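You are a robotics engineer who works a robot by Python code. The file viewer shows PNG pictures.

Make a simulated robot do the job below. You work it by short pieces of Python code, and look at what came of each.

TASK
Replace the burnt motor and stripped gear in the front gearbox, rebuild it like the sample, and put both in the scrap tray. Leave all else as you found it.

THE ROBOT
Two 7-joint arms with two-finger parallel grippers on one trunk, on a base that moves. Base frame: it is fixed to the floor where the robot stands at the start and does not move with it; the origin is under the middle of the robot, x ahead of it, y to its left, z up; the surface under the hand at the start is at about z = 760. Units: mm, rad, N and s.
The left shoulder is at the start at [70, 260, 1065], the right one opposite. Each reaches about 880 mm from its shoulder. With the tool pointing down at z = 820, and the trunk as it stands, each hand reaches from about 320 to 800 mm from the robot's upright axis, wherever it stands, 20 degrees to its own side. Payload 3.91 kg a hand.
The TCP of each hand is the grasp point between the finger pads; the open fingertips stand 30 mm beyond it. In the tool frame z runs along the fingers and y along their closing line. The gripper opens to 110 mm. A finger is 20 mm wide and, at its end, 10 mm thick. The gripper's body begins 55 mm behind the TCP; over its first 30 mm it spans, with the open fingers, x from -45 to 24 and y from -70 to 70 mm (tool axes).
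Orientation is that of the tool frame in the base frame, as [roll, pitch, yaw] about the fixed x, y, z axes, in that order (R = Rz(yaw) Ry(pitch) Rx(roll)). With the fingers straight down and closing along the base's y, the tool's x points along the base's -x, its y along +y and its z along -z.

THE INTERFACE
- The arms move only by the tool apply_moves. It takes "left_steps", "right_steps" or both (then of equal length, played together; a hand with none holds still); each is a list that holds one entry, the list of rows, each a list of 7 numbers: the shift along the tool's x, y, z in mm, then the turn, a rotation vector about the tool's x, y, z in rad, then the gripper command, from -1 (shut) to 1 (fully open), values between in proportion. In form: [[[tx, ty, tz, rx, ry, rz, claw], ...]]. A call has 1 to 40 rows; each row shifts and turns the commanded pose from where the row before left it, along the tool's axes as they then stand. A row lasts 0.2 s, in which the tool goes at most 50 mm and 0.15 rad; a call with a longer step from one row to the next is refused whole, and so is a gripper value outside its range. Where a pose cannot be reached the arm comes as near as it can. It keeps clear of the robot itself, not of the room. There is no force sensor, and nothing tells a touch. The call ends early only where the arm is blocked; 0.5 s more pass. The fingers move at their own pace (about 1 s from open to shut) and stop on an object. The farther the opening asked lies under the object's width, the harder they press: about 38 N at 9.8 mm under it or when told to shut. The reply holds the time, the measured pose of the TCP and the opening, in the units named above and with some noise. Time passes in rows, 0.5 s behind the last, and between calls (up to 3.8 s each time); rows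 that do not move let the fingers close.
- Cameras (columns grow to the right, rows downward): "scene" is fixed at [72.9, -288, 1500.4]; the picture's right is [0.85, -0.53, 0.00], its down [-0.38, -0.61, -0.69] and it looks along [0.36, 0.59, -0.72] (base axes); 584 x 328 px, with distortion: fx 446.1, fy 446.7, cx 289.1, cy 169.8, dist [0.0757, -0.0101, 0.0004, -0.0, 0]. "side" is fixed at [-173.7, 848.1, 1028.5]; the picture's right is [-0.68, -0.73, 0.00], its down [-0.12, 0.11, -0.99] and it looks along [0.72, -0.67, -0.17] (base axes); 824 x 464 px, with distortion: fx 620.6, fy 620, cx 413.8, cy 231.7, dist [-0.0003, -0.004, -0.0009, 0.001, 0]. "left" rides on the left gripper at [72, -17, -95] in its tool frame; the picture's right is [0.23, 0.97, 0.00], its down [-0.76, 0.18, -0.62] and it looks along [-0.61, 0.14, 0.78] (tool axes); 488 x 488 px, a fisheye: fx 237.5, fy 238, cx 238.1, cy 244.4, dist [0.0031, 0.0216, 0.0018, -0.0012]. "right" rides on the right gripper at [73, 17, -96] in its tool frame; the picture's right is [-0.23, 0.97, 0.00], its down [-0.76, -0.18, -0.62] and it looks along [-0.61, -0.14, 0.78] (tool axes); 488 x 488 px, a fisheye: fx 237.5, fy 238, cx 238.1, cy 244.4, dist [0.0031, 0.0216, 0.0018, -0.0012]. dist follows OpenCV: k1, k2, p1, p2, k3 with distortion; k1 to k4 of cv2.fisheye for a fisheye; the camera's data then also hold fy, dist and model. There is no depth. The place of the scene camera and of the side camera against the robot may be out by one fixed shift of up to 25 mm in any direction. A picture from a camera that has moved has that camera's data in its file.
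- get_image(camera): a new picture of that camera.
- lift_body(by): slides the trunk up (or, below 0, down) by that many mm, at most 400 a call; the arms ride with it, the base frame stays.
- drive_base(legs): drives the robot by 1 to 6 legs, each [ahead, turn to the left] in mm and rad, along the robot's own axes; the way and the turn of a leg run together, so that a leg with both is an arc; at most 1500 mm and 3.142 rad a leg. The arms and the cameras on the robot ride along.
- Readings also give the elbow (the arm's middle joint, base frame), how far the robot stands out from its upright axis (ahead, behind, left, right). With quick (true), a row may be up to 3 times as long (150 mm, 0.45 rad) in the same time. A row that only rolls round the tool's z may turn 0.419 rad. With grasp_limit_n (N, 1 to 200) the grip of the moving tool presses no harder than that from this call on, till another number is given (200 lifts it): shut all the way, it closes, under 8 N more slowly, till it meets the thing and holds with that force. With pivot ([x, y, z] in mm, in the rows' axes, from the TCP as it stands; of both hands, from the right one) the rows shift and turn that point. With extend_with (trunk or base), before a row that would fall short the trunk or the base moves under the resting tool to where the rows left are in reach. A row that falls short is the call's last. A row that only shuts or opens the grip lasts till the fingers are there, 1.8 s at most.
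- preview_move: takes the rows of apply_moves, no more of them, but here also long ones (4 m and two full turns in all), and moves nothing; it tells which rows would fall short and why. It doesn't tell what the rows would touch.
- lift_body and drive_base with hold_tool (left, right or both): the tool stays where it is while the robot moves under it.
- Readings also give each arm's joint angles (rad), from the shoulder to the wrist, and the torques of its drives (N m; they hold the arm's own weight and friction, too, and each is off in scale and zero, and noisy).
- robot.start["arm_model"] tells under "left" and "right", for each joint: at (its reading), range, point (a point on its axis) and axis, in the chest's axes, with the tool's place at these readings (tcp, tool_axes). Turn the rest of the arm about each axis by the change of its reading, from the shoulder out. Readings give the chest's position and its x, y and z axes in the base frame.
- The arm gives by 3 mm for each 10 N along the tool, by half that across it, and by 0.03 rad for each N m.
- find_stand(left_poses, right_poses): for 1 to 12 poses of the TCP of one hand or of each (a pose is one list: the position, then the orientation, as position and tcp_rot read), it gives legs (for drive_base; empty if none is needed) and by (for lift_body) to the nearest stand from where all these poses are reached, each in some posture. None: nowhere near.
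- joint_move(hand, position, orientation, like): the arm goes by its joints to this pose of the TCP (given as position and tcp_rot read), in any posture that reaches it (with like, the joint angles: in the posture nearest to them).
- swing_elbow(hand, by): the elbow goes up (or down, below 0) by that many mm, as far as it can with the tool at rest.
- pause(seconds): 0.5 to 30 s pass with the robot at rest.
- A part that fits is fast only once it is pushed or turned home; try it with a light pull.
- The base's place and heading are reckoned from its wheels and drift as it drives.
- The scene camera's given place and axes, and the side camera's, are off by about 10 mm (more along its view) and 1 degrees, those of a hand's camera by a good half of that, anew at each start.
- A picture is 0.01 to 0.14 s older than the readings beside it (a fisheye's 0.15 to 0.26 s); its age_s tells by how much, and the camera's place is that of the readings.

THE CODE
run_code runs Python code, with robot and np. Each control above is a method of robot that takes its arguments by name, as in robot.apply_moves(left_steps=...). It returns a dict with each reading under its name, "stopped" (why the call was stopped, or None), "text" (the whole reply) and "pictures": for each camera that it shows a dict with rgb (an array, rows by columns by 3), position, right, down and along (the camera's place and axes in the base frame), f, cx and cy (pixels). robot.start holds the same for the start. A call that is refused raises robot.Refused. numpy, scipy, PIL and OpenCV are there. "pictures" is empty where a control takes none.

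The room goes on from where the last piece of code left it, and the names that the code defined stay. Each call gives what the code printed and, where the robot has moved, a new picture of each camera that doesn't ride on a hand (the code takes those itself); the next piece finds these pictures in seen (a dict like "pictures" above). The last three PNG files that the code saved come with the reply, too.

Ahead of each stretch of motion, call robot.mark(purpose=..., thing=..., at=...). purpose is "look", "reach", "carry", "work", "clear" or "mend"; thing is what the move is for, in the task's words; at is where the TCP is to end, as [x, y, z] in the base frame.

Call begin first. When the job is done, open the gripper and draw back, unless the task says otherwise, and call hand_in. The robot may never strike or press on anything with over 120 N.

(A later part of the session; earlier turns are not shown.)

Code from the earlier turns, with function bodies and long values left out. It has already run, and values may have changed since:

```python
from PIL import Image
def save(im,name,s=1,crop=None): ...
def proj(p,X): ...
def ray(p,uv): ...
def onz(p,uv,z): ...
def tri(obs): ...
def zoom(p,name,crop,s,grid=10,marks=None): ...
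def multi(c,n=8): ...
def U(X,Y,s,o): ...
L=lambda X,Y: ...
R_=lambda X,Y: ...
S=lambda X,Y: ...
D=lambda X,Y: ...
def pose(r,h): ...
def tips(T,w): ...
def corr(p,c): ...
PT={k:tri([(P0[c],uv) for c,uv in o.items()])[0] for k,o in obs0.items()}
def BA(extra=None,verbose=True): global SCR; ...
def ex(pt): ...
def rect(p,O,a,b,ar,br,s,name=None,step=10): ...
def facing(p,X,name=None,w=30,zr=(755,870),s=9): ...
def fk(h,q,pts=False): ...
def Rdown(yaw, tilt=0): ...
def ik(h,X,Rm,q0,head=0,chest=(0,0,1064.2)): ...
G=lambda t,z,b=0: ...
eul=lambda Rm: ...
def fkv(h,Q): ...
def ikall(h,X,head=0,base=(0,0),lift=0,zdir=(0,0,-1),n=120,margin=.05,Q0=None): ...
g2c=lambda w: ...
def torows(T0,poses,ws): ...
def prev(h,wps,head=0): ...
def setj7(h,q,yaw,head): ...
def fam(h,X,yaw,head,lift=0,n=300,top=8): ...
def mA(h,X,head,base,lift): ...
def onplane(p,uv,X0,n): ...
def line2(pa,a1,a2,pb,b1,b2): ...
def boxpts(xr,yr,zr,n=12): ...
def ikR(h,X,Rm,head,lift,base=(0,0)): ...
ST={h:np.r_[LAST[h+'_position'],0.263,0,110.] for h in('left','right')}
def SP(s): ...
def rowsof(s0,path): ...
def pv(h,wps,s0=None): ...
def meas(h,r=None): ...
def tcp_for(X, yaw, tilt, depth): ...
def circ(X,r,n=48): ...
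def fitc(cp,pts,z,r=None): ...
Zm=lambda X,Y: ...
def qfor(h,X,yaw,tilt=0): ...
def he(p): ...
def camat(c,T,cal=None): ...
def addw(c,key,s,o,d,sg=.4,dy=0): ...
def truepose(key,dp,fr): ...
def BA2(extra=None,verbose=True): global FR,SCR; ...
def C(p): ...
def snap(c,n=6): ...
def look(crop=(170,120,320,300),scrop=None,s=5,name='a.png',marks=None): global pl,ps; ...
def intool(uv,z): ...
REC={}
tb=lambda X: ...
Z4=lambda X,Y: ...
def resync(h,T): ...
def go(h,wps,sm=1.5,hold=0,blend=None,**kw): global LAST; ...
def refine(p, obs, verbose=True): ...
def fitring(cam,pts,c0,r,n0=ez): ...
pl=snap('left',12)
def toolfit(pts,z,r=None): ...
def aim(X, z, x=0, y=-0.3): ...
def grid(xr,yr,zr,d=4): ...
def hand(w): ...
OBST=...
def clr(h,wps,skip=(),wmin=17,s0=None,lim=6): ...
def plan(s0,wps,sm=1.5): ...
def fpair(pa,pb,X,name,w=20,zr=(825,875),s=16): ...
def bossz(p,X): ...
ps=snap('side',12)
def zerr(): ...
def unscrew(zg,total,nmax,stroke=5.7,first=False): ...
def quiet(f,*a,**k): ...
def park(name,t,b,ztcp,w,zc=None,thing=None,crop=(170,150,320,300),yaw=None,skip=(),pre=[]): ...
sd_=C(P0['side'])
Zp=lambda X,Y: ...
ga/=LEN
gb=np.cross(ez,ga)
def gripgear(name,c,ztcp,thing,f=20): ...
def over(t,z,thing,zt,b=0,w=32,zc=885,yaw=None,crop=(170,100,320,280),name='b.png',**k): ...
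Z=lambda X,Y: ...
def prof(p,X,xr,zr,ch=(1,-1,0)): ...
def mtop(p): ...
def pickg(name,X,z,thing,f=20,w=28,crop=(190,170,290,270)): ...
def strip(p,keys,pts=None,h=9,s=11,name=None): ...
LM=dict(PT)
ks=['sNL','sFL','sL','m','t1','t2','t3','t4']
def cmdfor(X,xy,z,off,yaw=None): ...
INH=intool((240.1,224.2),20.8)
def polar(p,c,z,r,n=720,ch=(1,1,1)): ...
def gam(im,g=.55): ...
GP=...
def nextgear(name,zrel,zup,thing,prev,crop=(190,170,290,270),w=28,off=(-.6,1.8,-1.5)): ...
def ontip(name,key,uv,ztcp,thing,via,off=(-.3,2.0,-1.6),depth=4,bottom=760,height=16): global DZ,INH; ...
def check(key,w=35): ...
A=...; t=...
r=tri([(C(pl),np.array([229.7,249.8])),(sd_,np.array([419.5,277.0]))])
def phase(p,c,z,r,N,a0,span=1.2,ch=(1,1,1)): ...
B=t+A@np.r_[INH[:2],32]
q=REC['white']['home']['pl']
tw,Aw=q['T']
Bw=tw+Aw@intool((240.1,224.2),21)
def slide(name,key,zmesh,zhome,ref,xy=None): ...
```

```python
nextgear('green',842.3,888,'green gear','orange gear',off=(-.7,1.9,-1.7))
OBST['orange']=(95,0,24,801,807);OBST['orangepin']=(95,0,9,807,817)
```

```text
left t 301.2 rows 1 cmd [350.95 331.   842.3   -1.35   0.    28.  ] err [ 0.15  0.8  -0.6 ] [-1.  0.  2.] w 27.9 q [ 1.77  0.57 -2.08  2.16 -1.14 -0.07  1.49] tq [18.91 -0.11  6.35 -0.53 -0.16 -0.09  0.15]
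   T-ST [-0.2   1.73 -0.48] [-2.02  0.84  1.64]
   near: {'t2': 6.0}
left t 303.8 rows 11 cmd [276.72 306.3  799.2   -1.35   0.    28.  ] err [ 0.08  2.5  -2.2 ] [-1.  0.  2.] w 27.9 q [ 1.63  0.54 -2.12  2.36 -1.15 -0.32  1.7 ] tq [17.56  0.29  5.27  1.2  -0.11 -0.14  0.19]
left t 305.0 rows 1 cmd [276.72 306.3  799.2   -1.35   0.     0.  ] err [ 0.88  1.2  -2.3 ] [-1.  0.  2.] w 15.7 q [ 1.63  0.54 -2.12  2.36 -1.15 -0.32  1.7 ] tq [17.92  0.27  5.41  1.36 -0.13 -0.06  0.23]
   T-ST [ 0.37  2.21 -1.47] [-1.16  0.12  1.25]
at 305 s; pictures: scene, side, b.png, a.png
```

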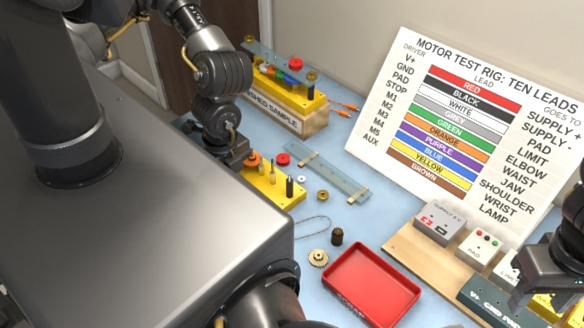

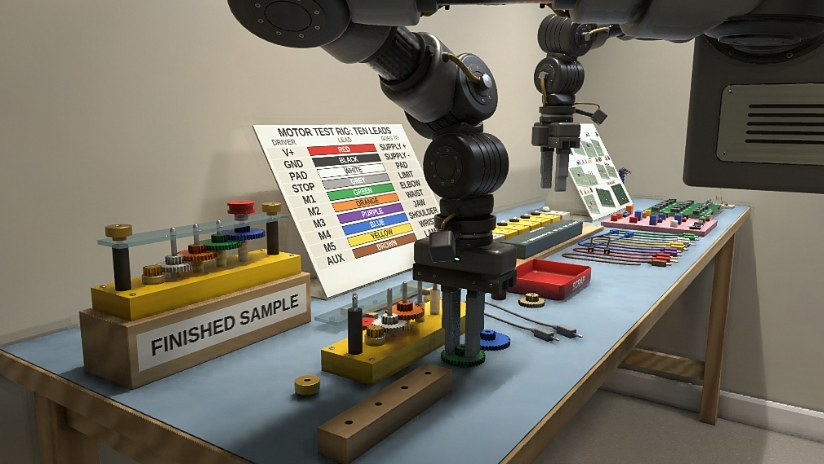

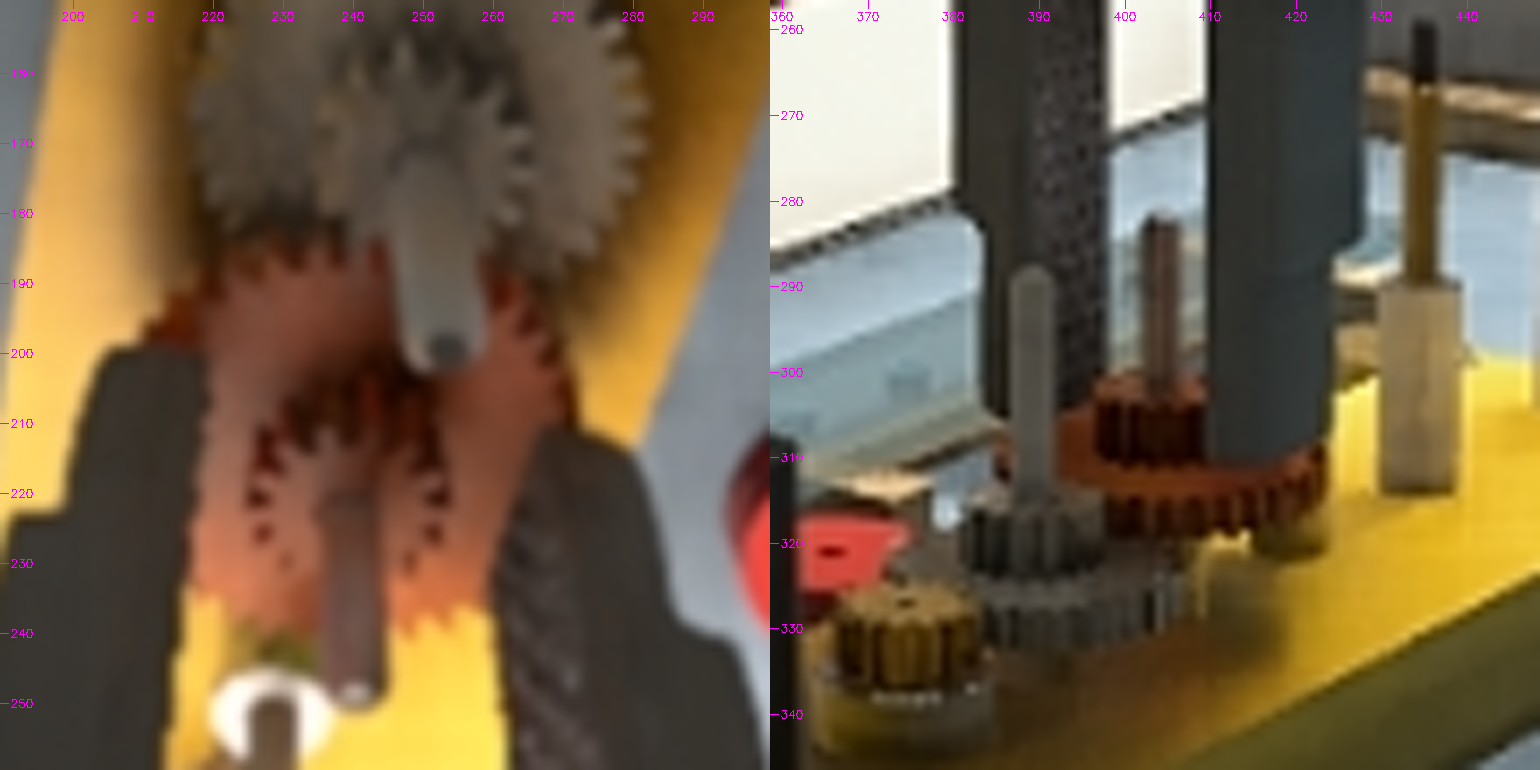

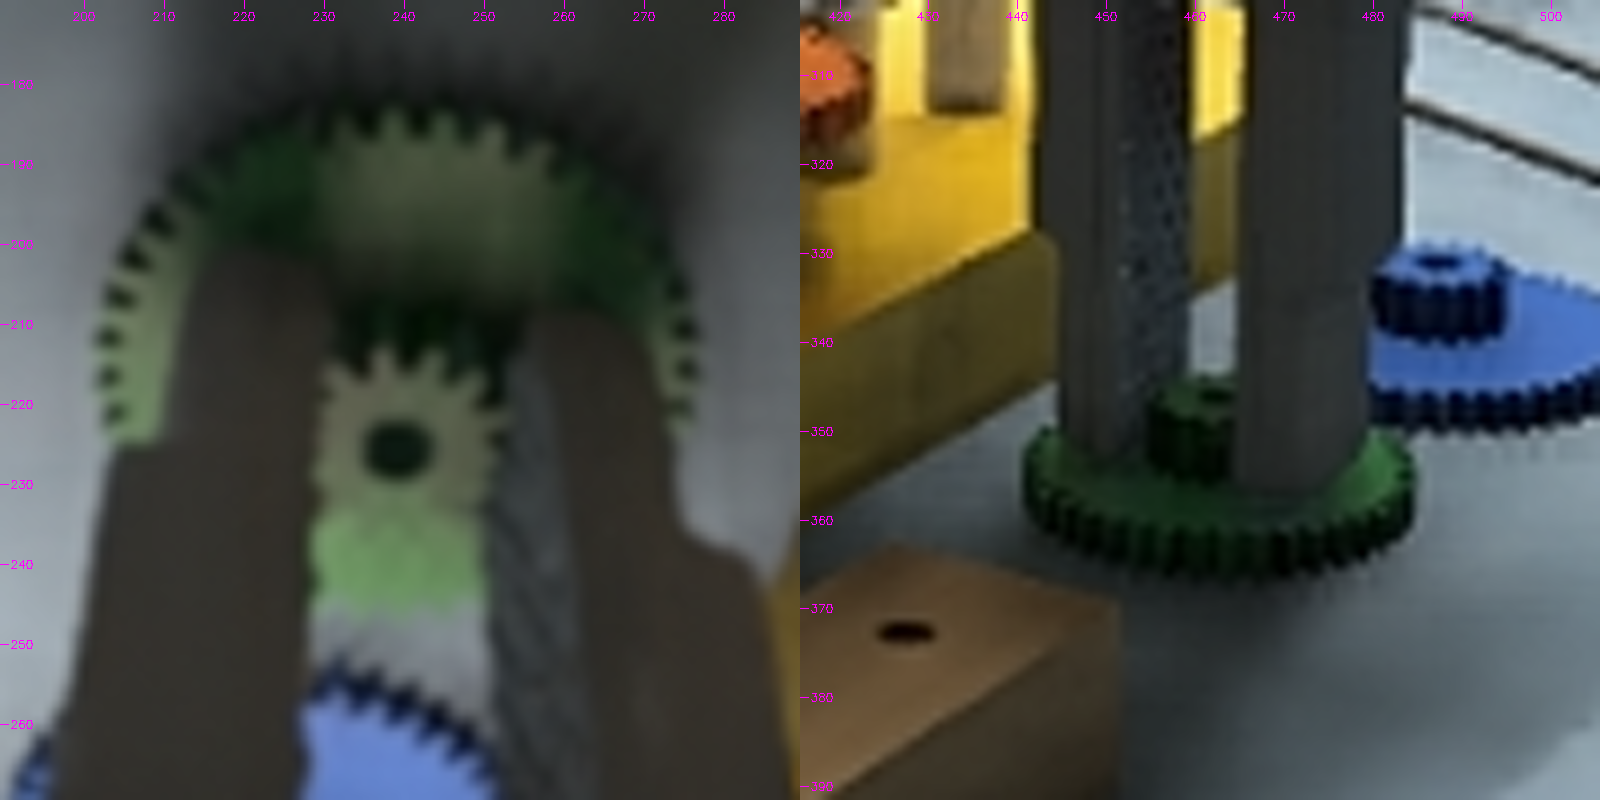

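```python
def tips(p_,w=15.7,dz=0):
    t,A=p_['T'];return np.array([t+A@[sx*10,sy*yy,30+dz] for sx in(-1,1) for sy in(-1,1) for yy in(w/2,w/2+10)])
def ring(c,r,z,n=24): return np.array([np.r_[c[0]+r*np.cos(a),c[1]+r*np.sin(a),z] for a in np.arange(n)*2*np.pi/n])
out=[]
for p_,s_,zb,r in((pl,ps,760,25.8),(REC['green']['pl'],REC['green']['ps'],809,25.8),(REC['orange']['home']['pl'],REC['orange']['home']['ps'],801,24)):
    t=p_['T'][0];u=proj(sd_,t-[0,0,28])[0]
    out.append(zoom(s_,None,(u[0]-25,u[1]-20,u[0]+25,u[1]+20),12,5,marks=proj(sd_,np.vstack([tips(p_),ring(t,r,zb+6)])))[:470,:590]);print(t)
Image.fromarray(gam(np.hstack(out),.7)).save('a.png')
```

```text
[277.09 308.5  797.73]
[356.01 301.61 846.3 ]
[350.74 333.66 840.77]
at 305 s; pictures: a.png
```

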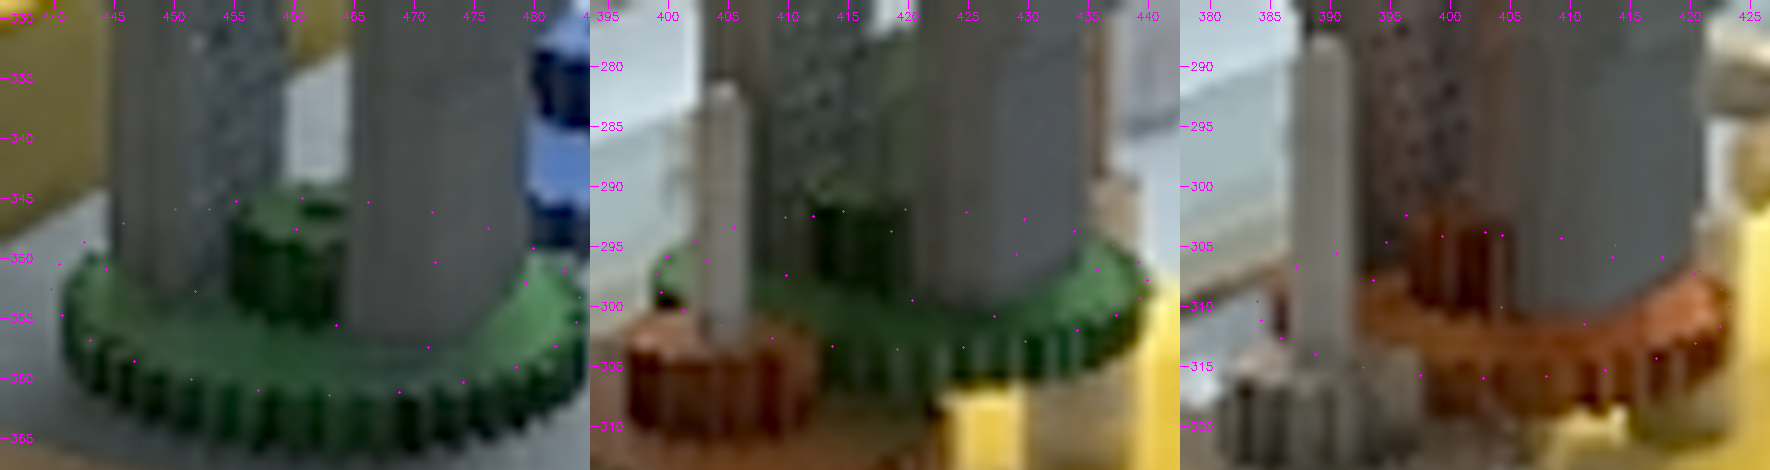

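```python
ontip('green','t3',(239.3,225.7),797.9,'green gear',[dict(d=(0,0,20),v=12),dict(p=G(105,870,-74),v=30),dict(p=G(115,902,-45),v=28)],off=(-.4,1.9,-1.4))
```

```text
in hand [-1.48 -0.41 21.9 ]
[358.17 299.53 880.9 ]
   near: {'t3': 5.9}
left t 308.2 rows 15 cmd [358.17 299.53 876.9   -1.35   0.     0.  ] err [-2.17  2.37 -1.1 ] [-1.  0.  2.] w 15.6 q [ 1.85  0.49 -2.03  2.2  -1.16  0.01  1.61] tq [19.1  -0.81  6.62 -1.08 -0.05 -0.13  0.2 ]
   T-ST [-2.3   2.19 -1.05] [-0.86  0.52  0.91]
at 308 s; pictures: scene, side, a.png, b.png, c.png
```

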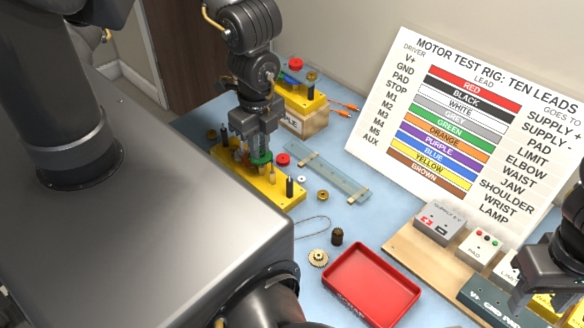

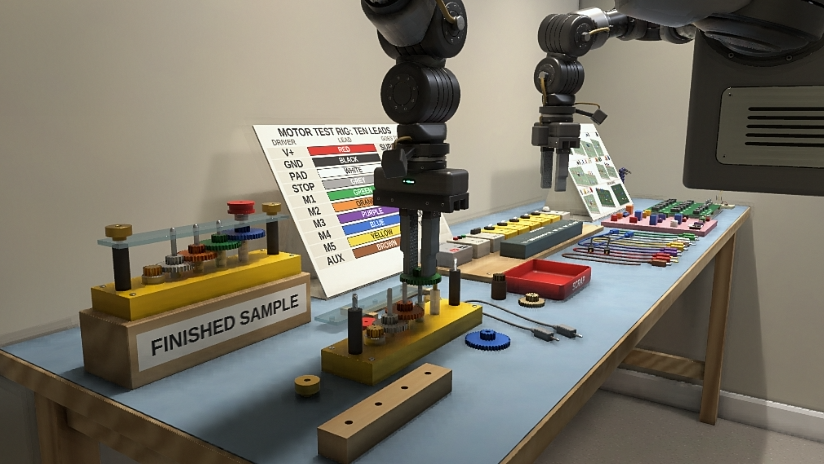

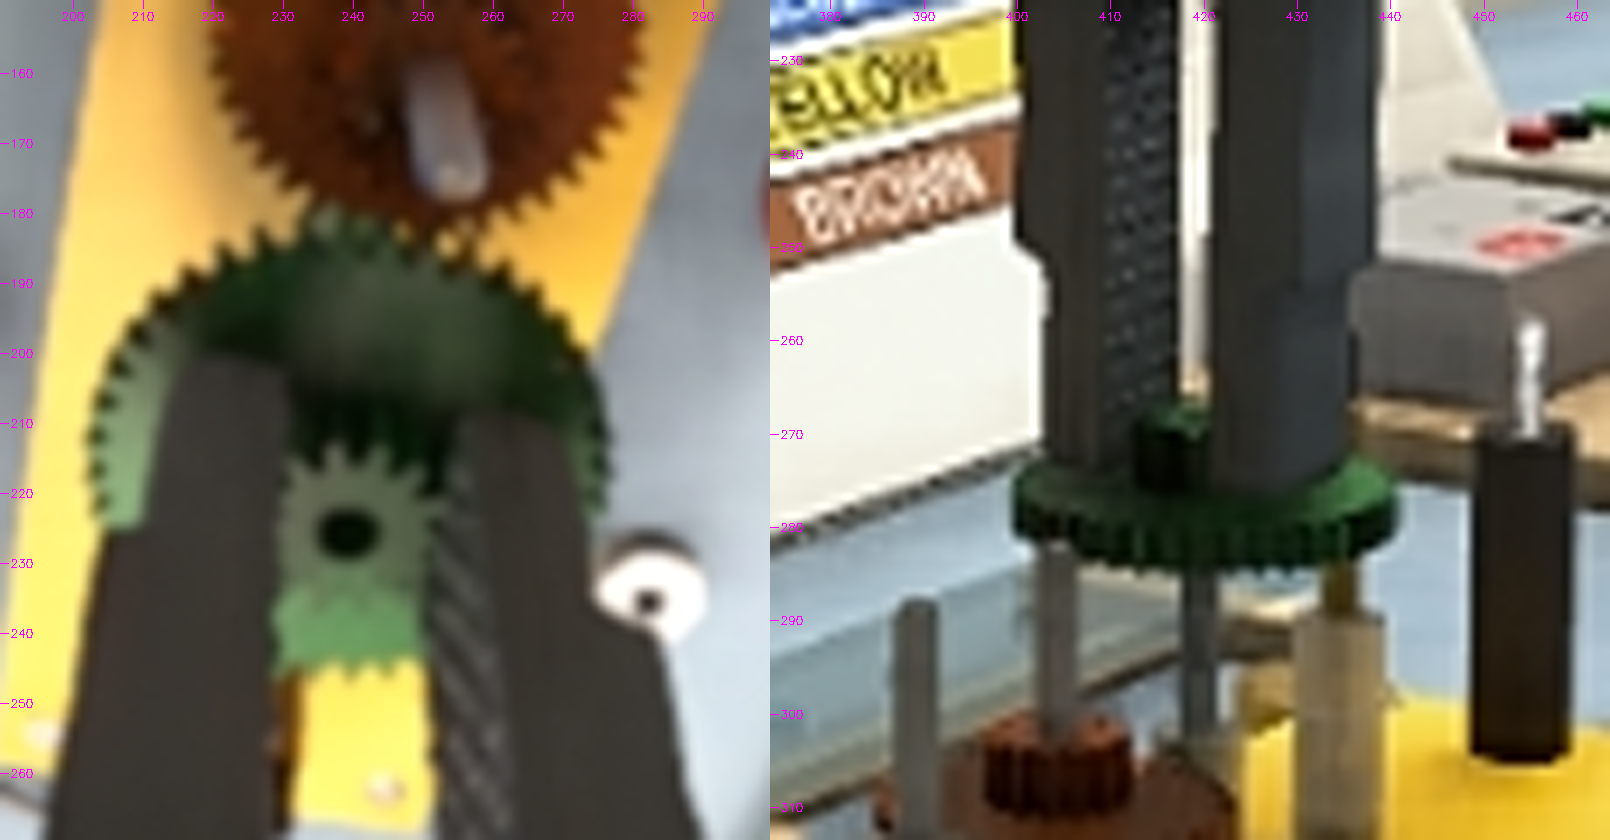

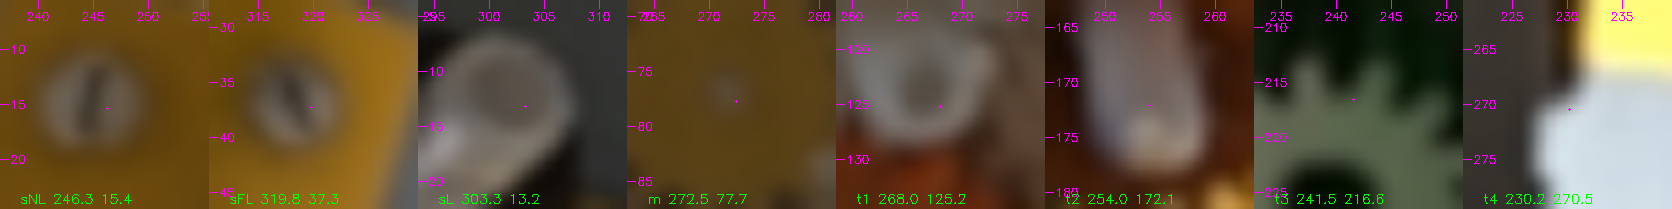

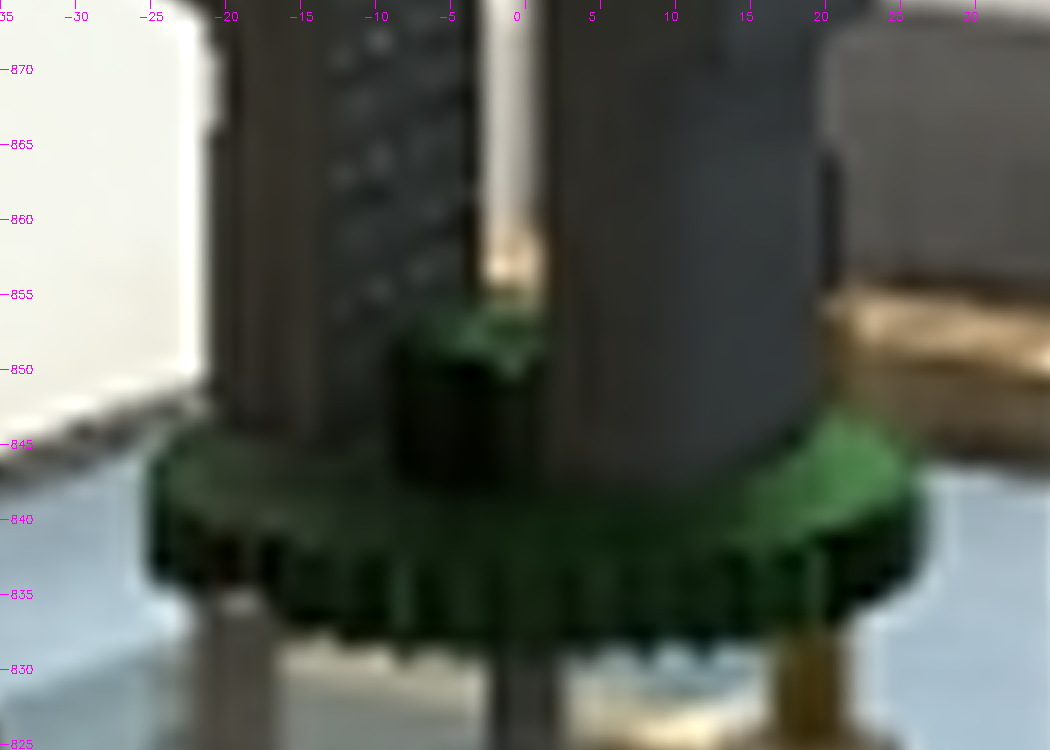

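```python
def pinph(k,uv):
    q=REC[k]['park']['pl'];c=onz(C(q),np.array(uv),776)
    r=phase(q,c,776,7.9,np.arange(11,17),np.pi,1.7);print(k,'pinion',r);return r
pinph('orange',(239.5,225.0));pinph('green',(239.3,225.2));pinph('blue',(241.2,226.9))
def wheelph(p_,uv,DZ,r,Ns):
    t,A=p_['T'];B=t+A@intool(uv,DZ-16);B[2]-=10
    return phase(p_,B,B[2],r,Ns,np.pi,.7)
print('green wheel (pick pic)',wheelph(REC['green']['pick']['pl'],(239.3,225.7),38,24.9,np.arange(36,48)))
print('orange wheel (pick pic)',wheelph(REC['orange']['pick']['pl'],(239.5,224),38.8,23,np.arange(33,44)))
q=REC['orange']['park']['pl'];c=onz(C(q),np.array((239.5,225.0)),776)
q2=REC['green']['pick']['pl'];t,A=q2['T'];B=t+A@intool((239.3,225.7),22);B[2]-=10
Image.fromarray(np.hstack([gam(rect(q,c,ga,gb,(-14,14),(-14,14),22,None,5)),gam(rect(q2,B-ga*20,ga,gb,(-14,14),(-14,14),22,None,5))])).save('a.png')
```

```text
orange pinion (np.int64(14), np.float64(77.11442910607096), np.float64(-0.0056991221836582475))
green pinion (np.int64(14), np.float64(63.43276317669126), np.float64(-0.17674895442455998))
blue pinion (np.int64(14), np.float64(65.04917747414694), np.float64(0.4841173360193904))
green wheel (pick pic) (np.int64(39), np.float64(26.26947909430556), np.float64(0.49410313566360997))
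orange wheel (pick pic) (np.int64(35), np.float64(23.091968319662417), np.float64(0.0017793972610781264))
at 308 s; pictures: a.png
```

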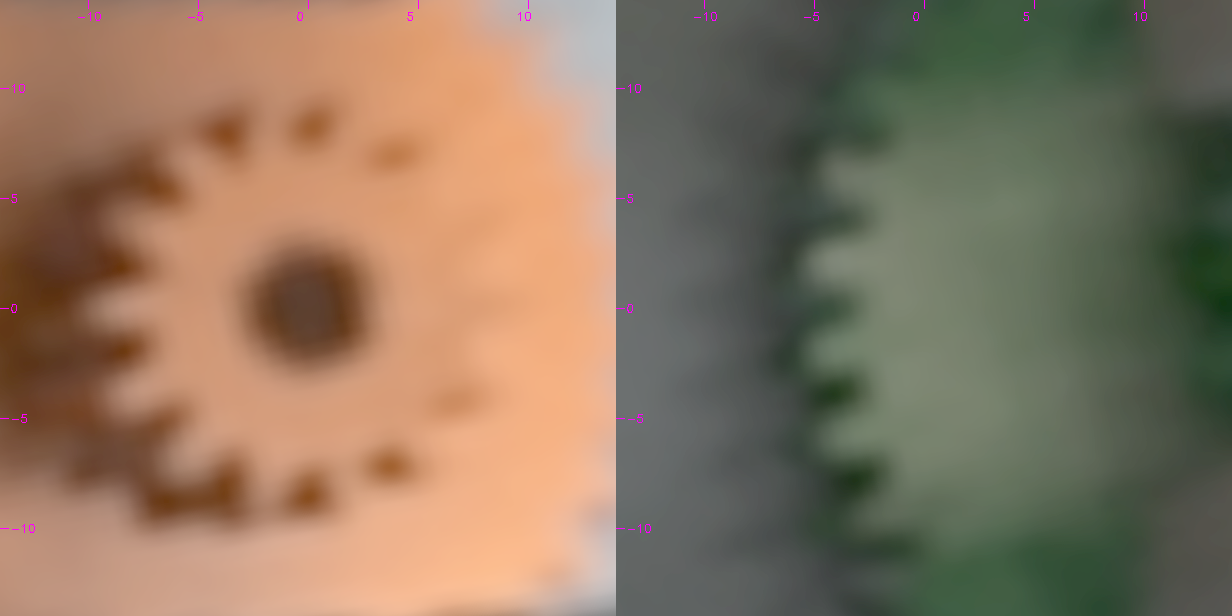

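```python
def slide(name,key,zmesh,zhome,ref,xy=None,yaw=None):
    xy=ST['left'][:2] if xy is None else np.array(xy);yaw=ST['left'][3] if yaw is None else yaw
    robot.mark(purpose='work',thing=name+' gear',at=[xy[0],xy[1],zhome])
    go('left',[dict(p=np.r_[xy,zmesh+3],v=7,yaw=yaw),dict(z=zmesh-4,v=3)],sm=1)
    e=zerr();print('mesh',e)
    if e<0.6: go('left',[dict(z=zhome-2.2,v=3)],sm=.8,hold=1)
    look(crop=(200,150,290,250),s=9,name='a.png');REC[name]['home']=dict(ST=ST['left'].copy(),pl=pl,ps=ps)
    z0=ST['left'][2]-45
    Image.fromarray(np.hstack([facing(q,LM[key],w=35,zr=(z0-5,z0+40),s=13) for q in(ps,REC[ref]['ps'])])).save('c.png')
slide('green','t3',858,850,'green',xy=(358.5,299.6),yaw=-1.35+.08)
```

```text
left t 309.7 rows 6 cmd [358.5  299.6  854.    -1.27   0.     0.  ] err [ 0.6  3.6 -1.6] [-2.  3. -4.] w 15.6 q [ 1.79  0.48 -2.05  2.16 -1.15 -0.04  1.66] tq [19.35 -0.47  7.01 -1.2  -0.1   0.04  0.17]
mesh -1.9823910205468565
left t 310.5 rows 4 cmd [358.5  299.6  847.8   -1.27   0.     0.  ] err [-0.9  2.2 -0.4] [-0.  2. -4.] w 15.6 q [ 1.78  0.48 -2.05  2.15 -1.15 -0.05  1.65] tq [18.34 -0.11  5.84 -0.66  0.08  0.    0.21]
   T-ST [-0.9   2.25 -0.41] [-0.58  1.26 -4.48]
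at 311 s; pictures: scene, side, a.png, c.png
```

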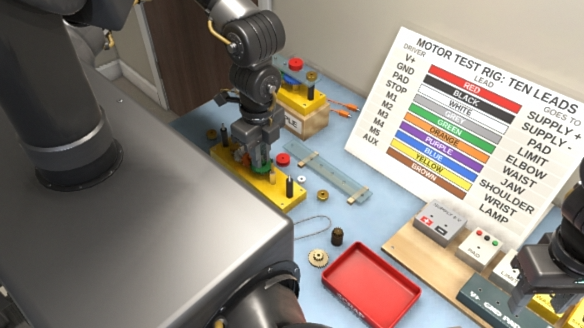

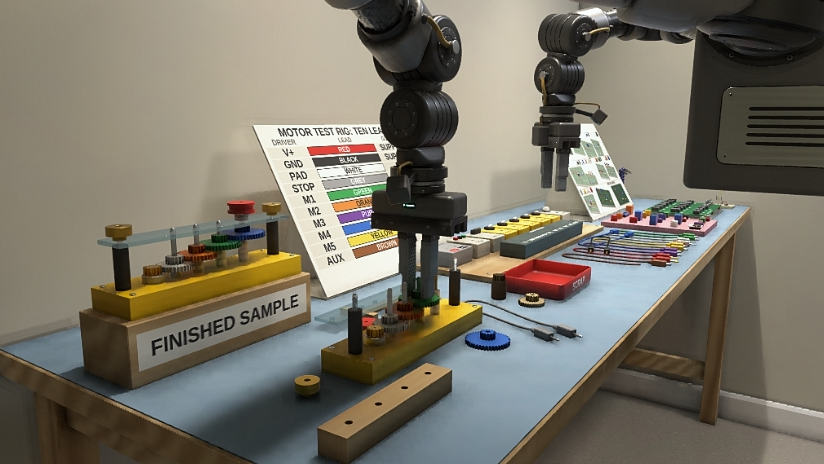

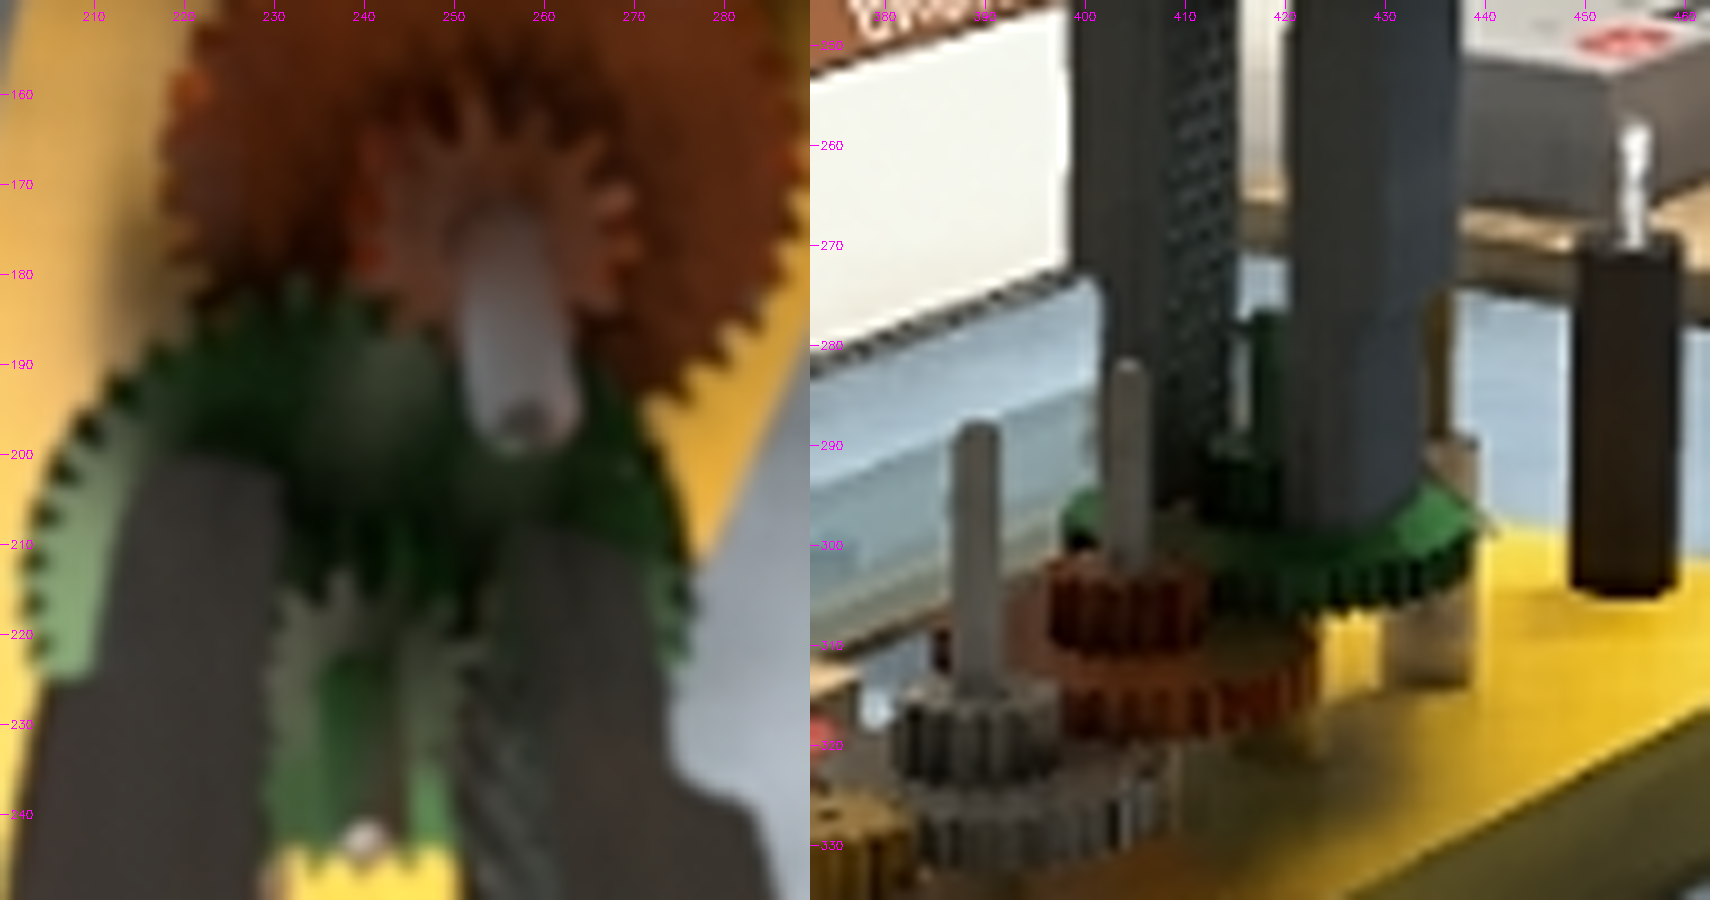

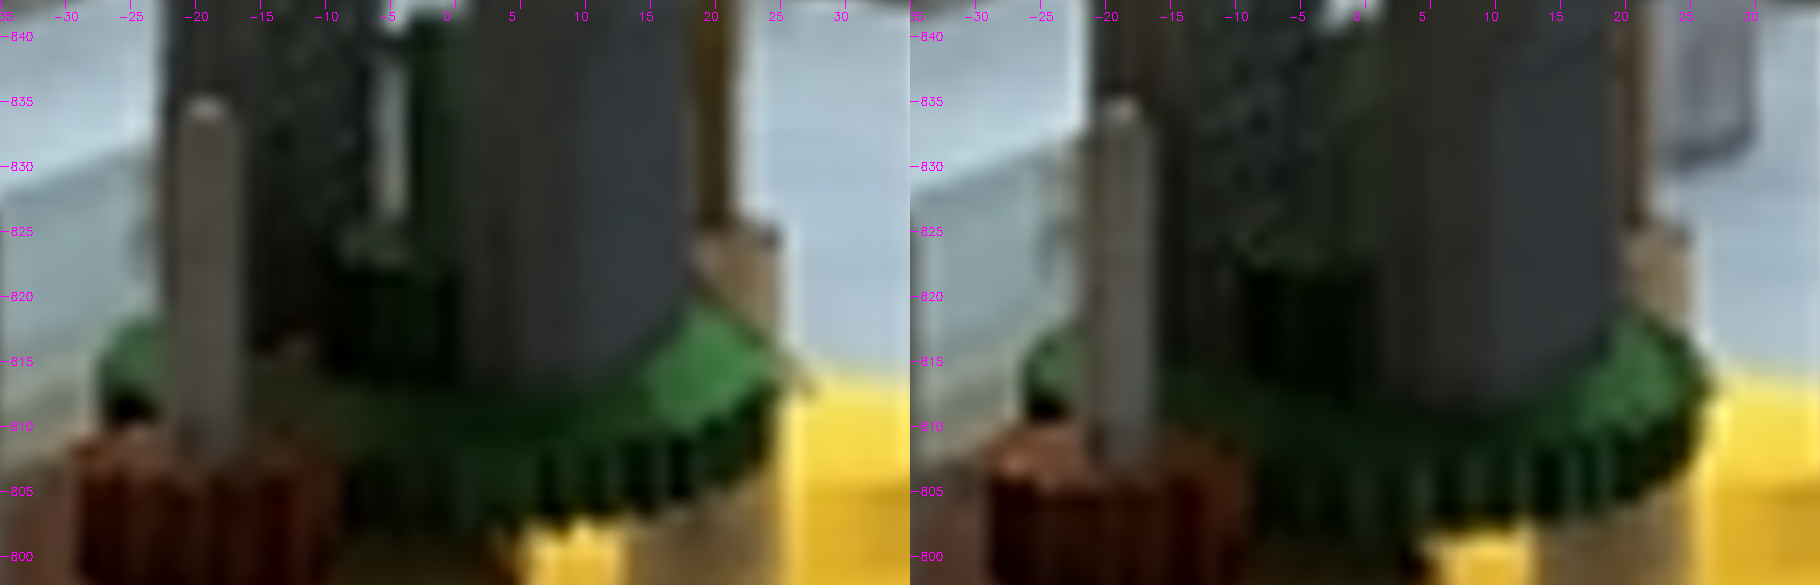

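```python
def nextgear(name,zrel,zup,thing,prev,crop=(190,170,290,270),w=28,off=(-.6,1.8,-1.5),yaw=-1.35,zt=797.5):
    robot.mark(purpose='clear',thing=prev,at=list(np.r_[ST['left'][:2],zup]))
    go('left',[dict(z=zrel,w=w,n=1)],sm=0)
    look(crop=(190,150,300,260),s=7,name='b.png')
    p=cmdfor(GP[name],(0,-.4),zt,off,yaw)
    s=ST['left'][:3]
    W=[dict(d=(0,0,12),v=10),dict(z=zup,v=26),dict(p=np.r_[s[:2]*.35+p[:2]*.65,zup-6],v=30,yaw=yaw),dict(p=p+[0,0,60],v=28),dict(p=p+[0,0,8],v=20),dict(p=p,v=4.5)]
    near=clr('left',W,skip=(name+'p',));assert all(v>1.5 for v in near.values())
    robot.mark(purpose='reach',thing=thing,at=list(p))
    go('left',W,sm=1.3)
    go('left',[dict(w=0,n=1)],sm=0,grasp_limit_n=20)
    look(crop=crop,s=8,name='a.png');REC.setdefault(name,{})['pick']=dict(ST=ST['left'].copy(),pl=pl,ps=ps)
    OBST.pop(name+'p')
nextgear('blue',849.3,893,'blue gear','green gear',off=(-.2,1.7,-1.9),zt=797.3)
OBST['green']=(129,0,26,810,816);OBST['greenpin']=(129,0,9,816,826)
```

```text
left t 311.1 rows 1 cmd [358.5  299.6  849.3   -1.27   0.    28.  ] err [-0.6  2.2 -2.3] [-2.  2.  7.] w 27.8 q [ 1.78  0.48 -2.05  2.15 -1.15 -0.05  1.66] tq [19.88  0.48  6.55 -0.54 -0.17 -0.04  0.22]
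   T-ST [-0.83  2.96 -2.41] [-1.49  2.15  6.1 ]
   near: {}
left t 313.8 rows 12 cmd [290.92 243.22 799.2   -1.35   0.    28.  ] err [-0.32  2.58 -1.5 ] [-0. -4.  3.] w 27.8 q [ 1.64  0.32 -2.09  2.33 -1.16 -0.29  1.9 ] tq [18.23  1.15  5.53  1.01 -0.07 -0.05  0.14]
left t 315.0 rows 1 cmd [290.92 243.22 799.2   -1.35   0.     0.  ] err [ 0.58  2.08 -0.9 ] [-0. -4.  3.] w 15.1 q [ 1.64  0.32 -2.09  2.33 -1.16 -0.29  1.9 ] tq [17.94  0.62  5.46  0.44 -0.11 -0.02  0.16]
   T-ST [ 0.25  2.5  -1.19] [-0.09 -4.06  3.65]
at 315 s; pictures: scene, side, b.png, a.png
```

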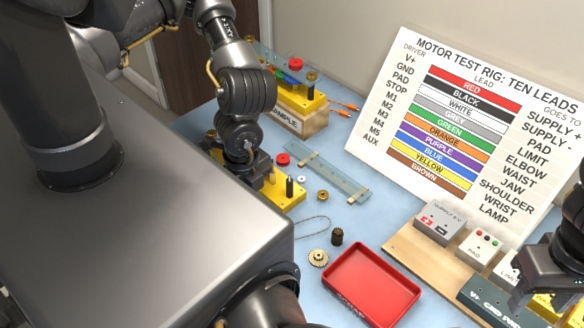

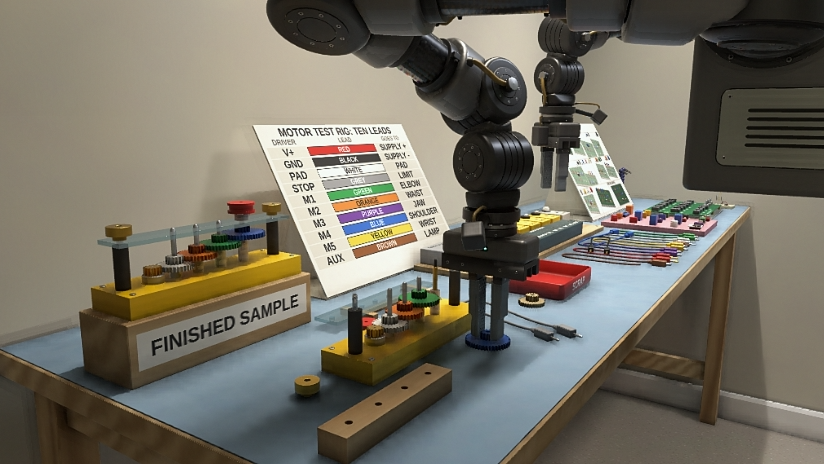

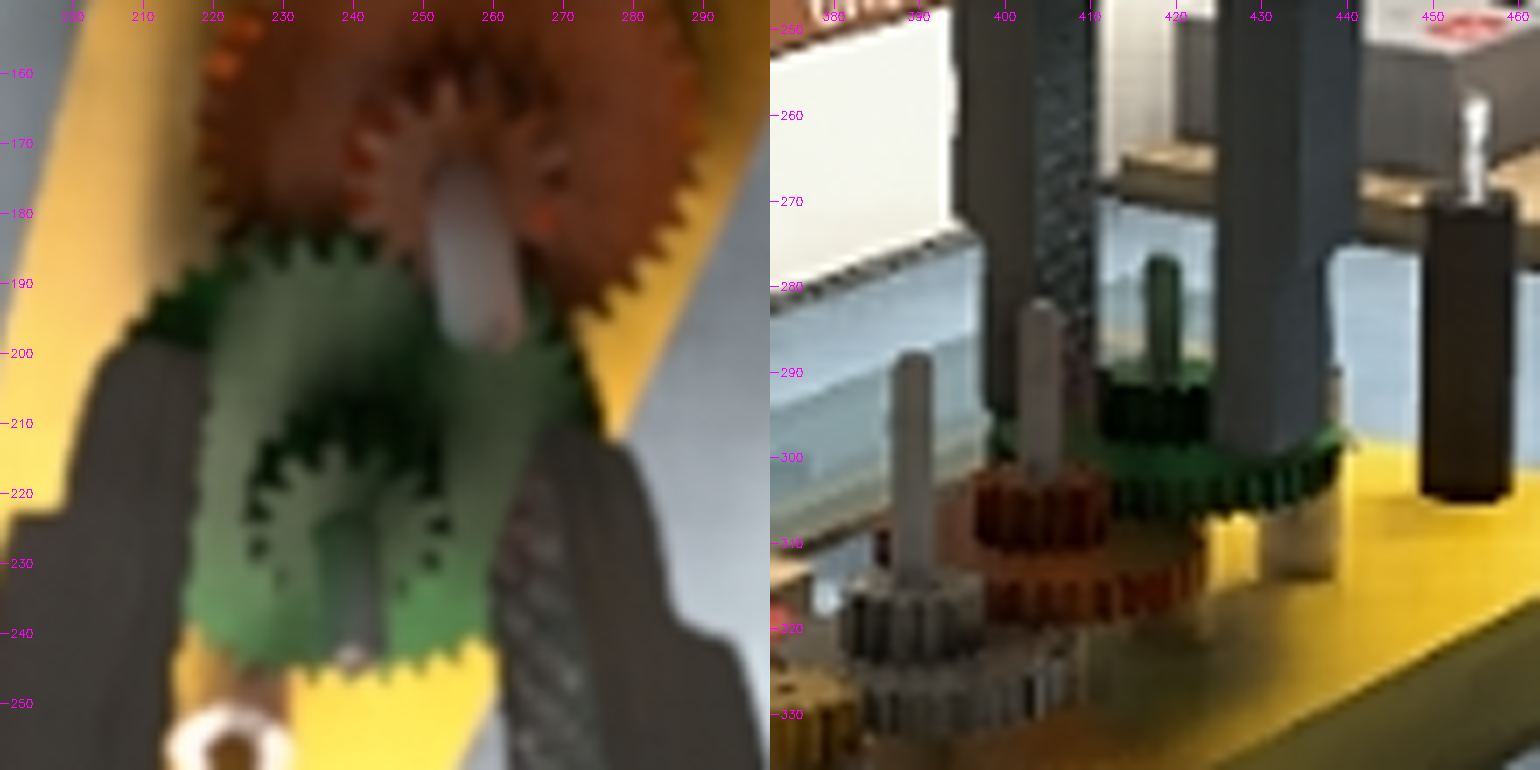

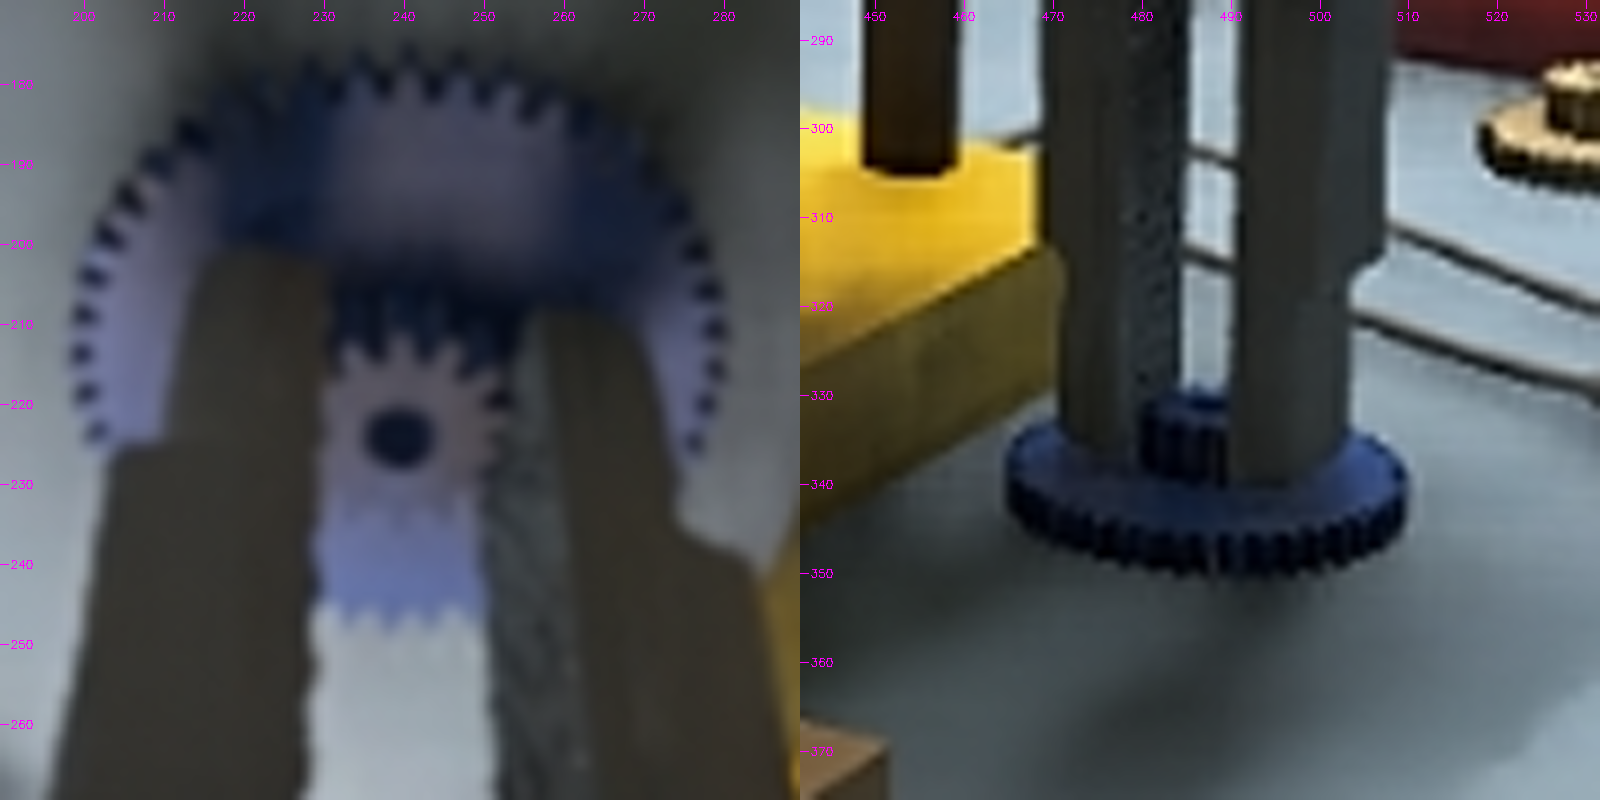

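```python
print('blue wheel',wheelph(pl,(239.5,224.2),38,27.2,np.arange(38,50)))
t,A=pl['T'];B=t+A@intool((239.5,224.2),22);B[2]-=10
a=gam(rect(pl,B-ga*20,ga,gb,(-14,14),(-14,14),20,None,5))
LM['t4']=np.r_[PT['red'][:2],857.7]
b=np.hstack([facing(q,LM['t4'],w=14,zr=(812,868),s=10) for q in(ps,REC['blue']['clear']['ps'],REC['white']['pick']['ps'])])
Image.fromarray(np.hstack([a[:560],b[:560]])).save('a.png')
Image.fromarray(gam(np.vstack([strip(q,['t2','t3','t4','sR','sNR','sFR'],{**LM},h=12,s=10) for q in(REC['blue']['up']['pl'],REC['blue']['clear']['pl'],REC['green']['clear']['pl'],REC['old']['park']['pl'])]),.7)).save('b.png')
Image.fromarray(pl['rgb']).resize((976,976),Image.LANCZOS).save('c.png')
```

```text
blue wheel (np.int64(43), np.float64(22.43966671046733), np.float64(0.37665974963601845))
at 315 s; pictures: a.png, b.png, c.png
```

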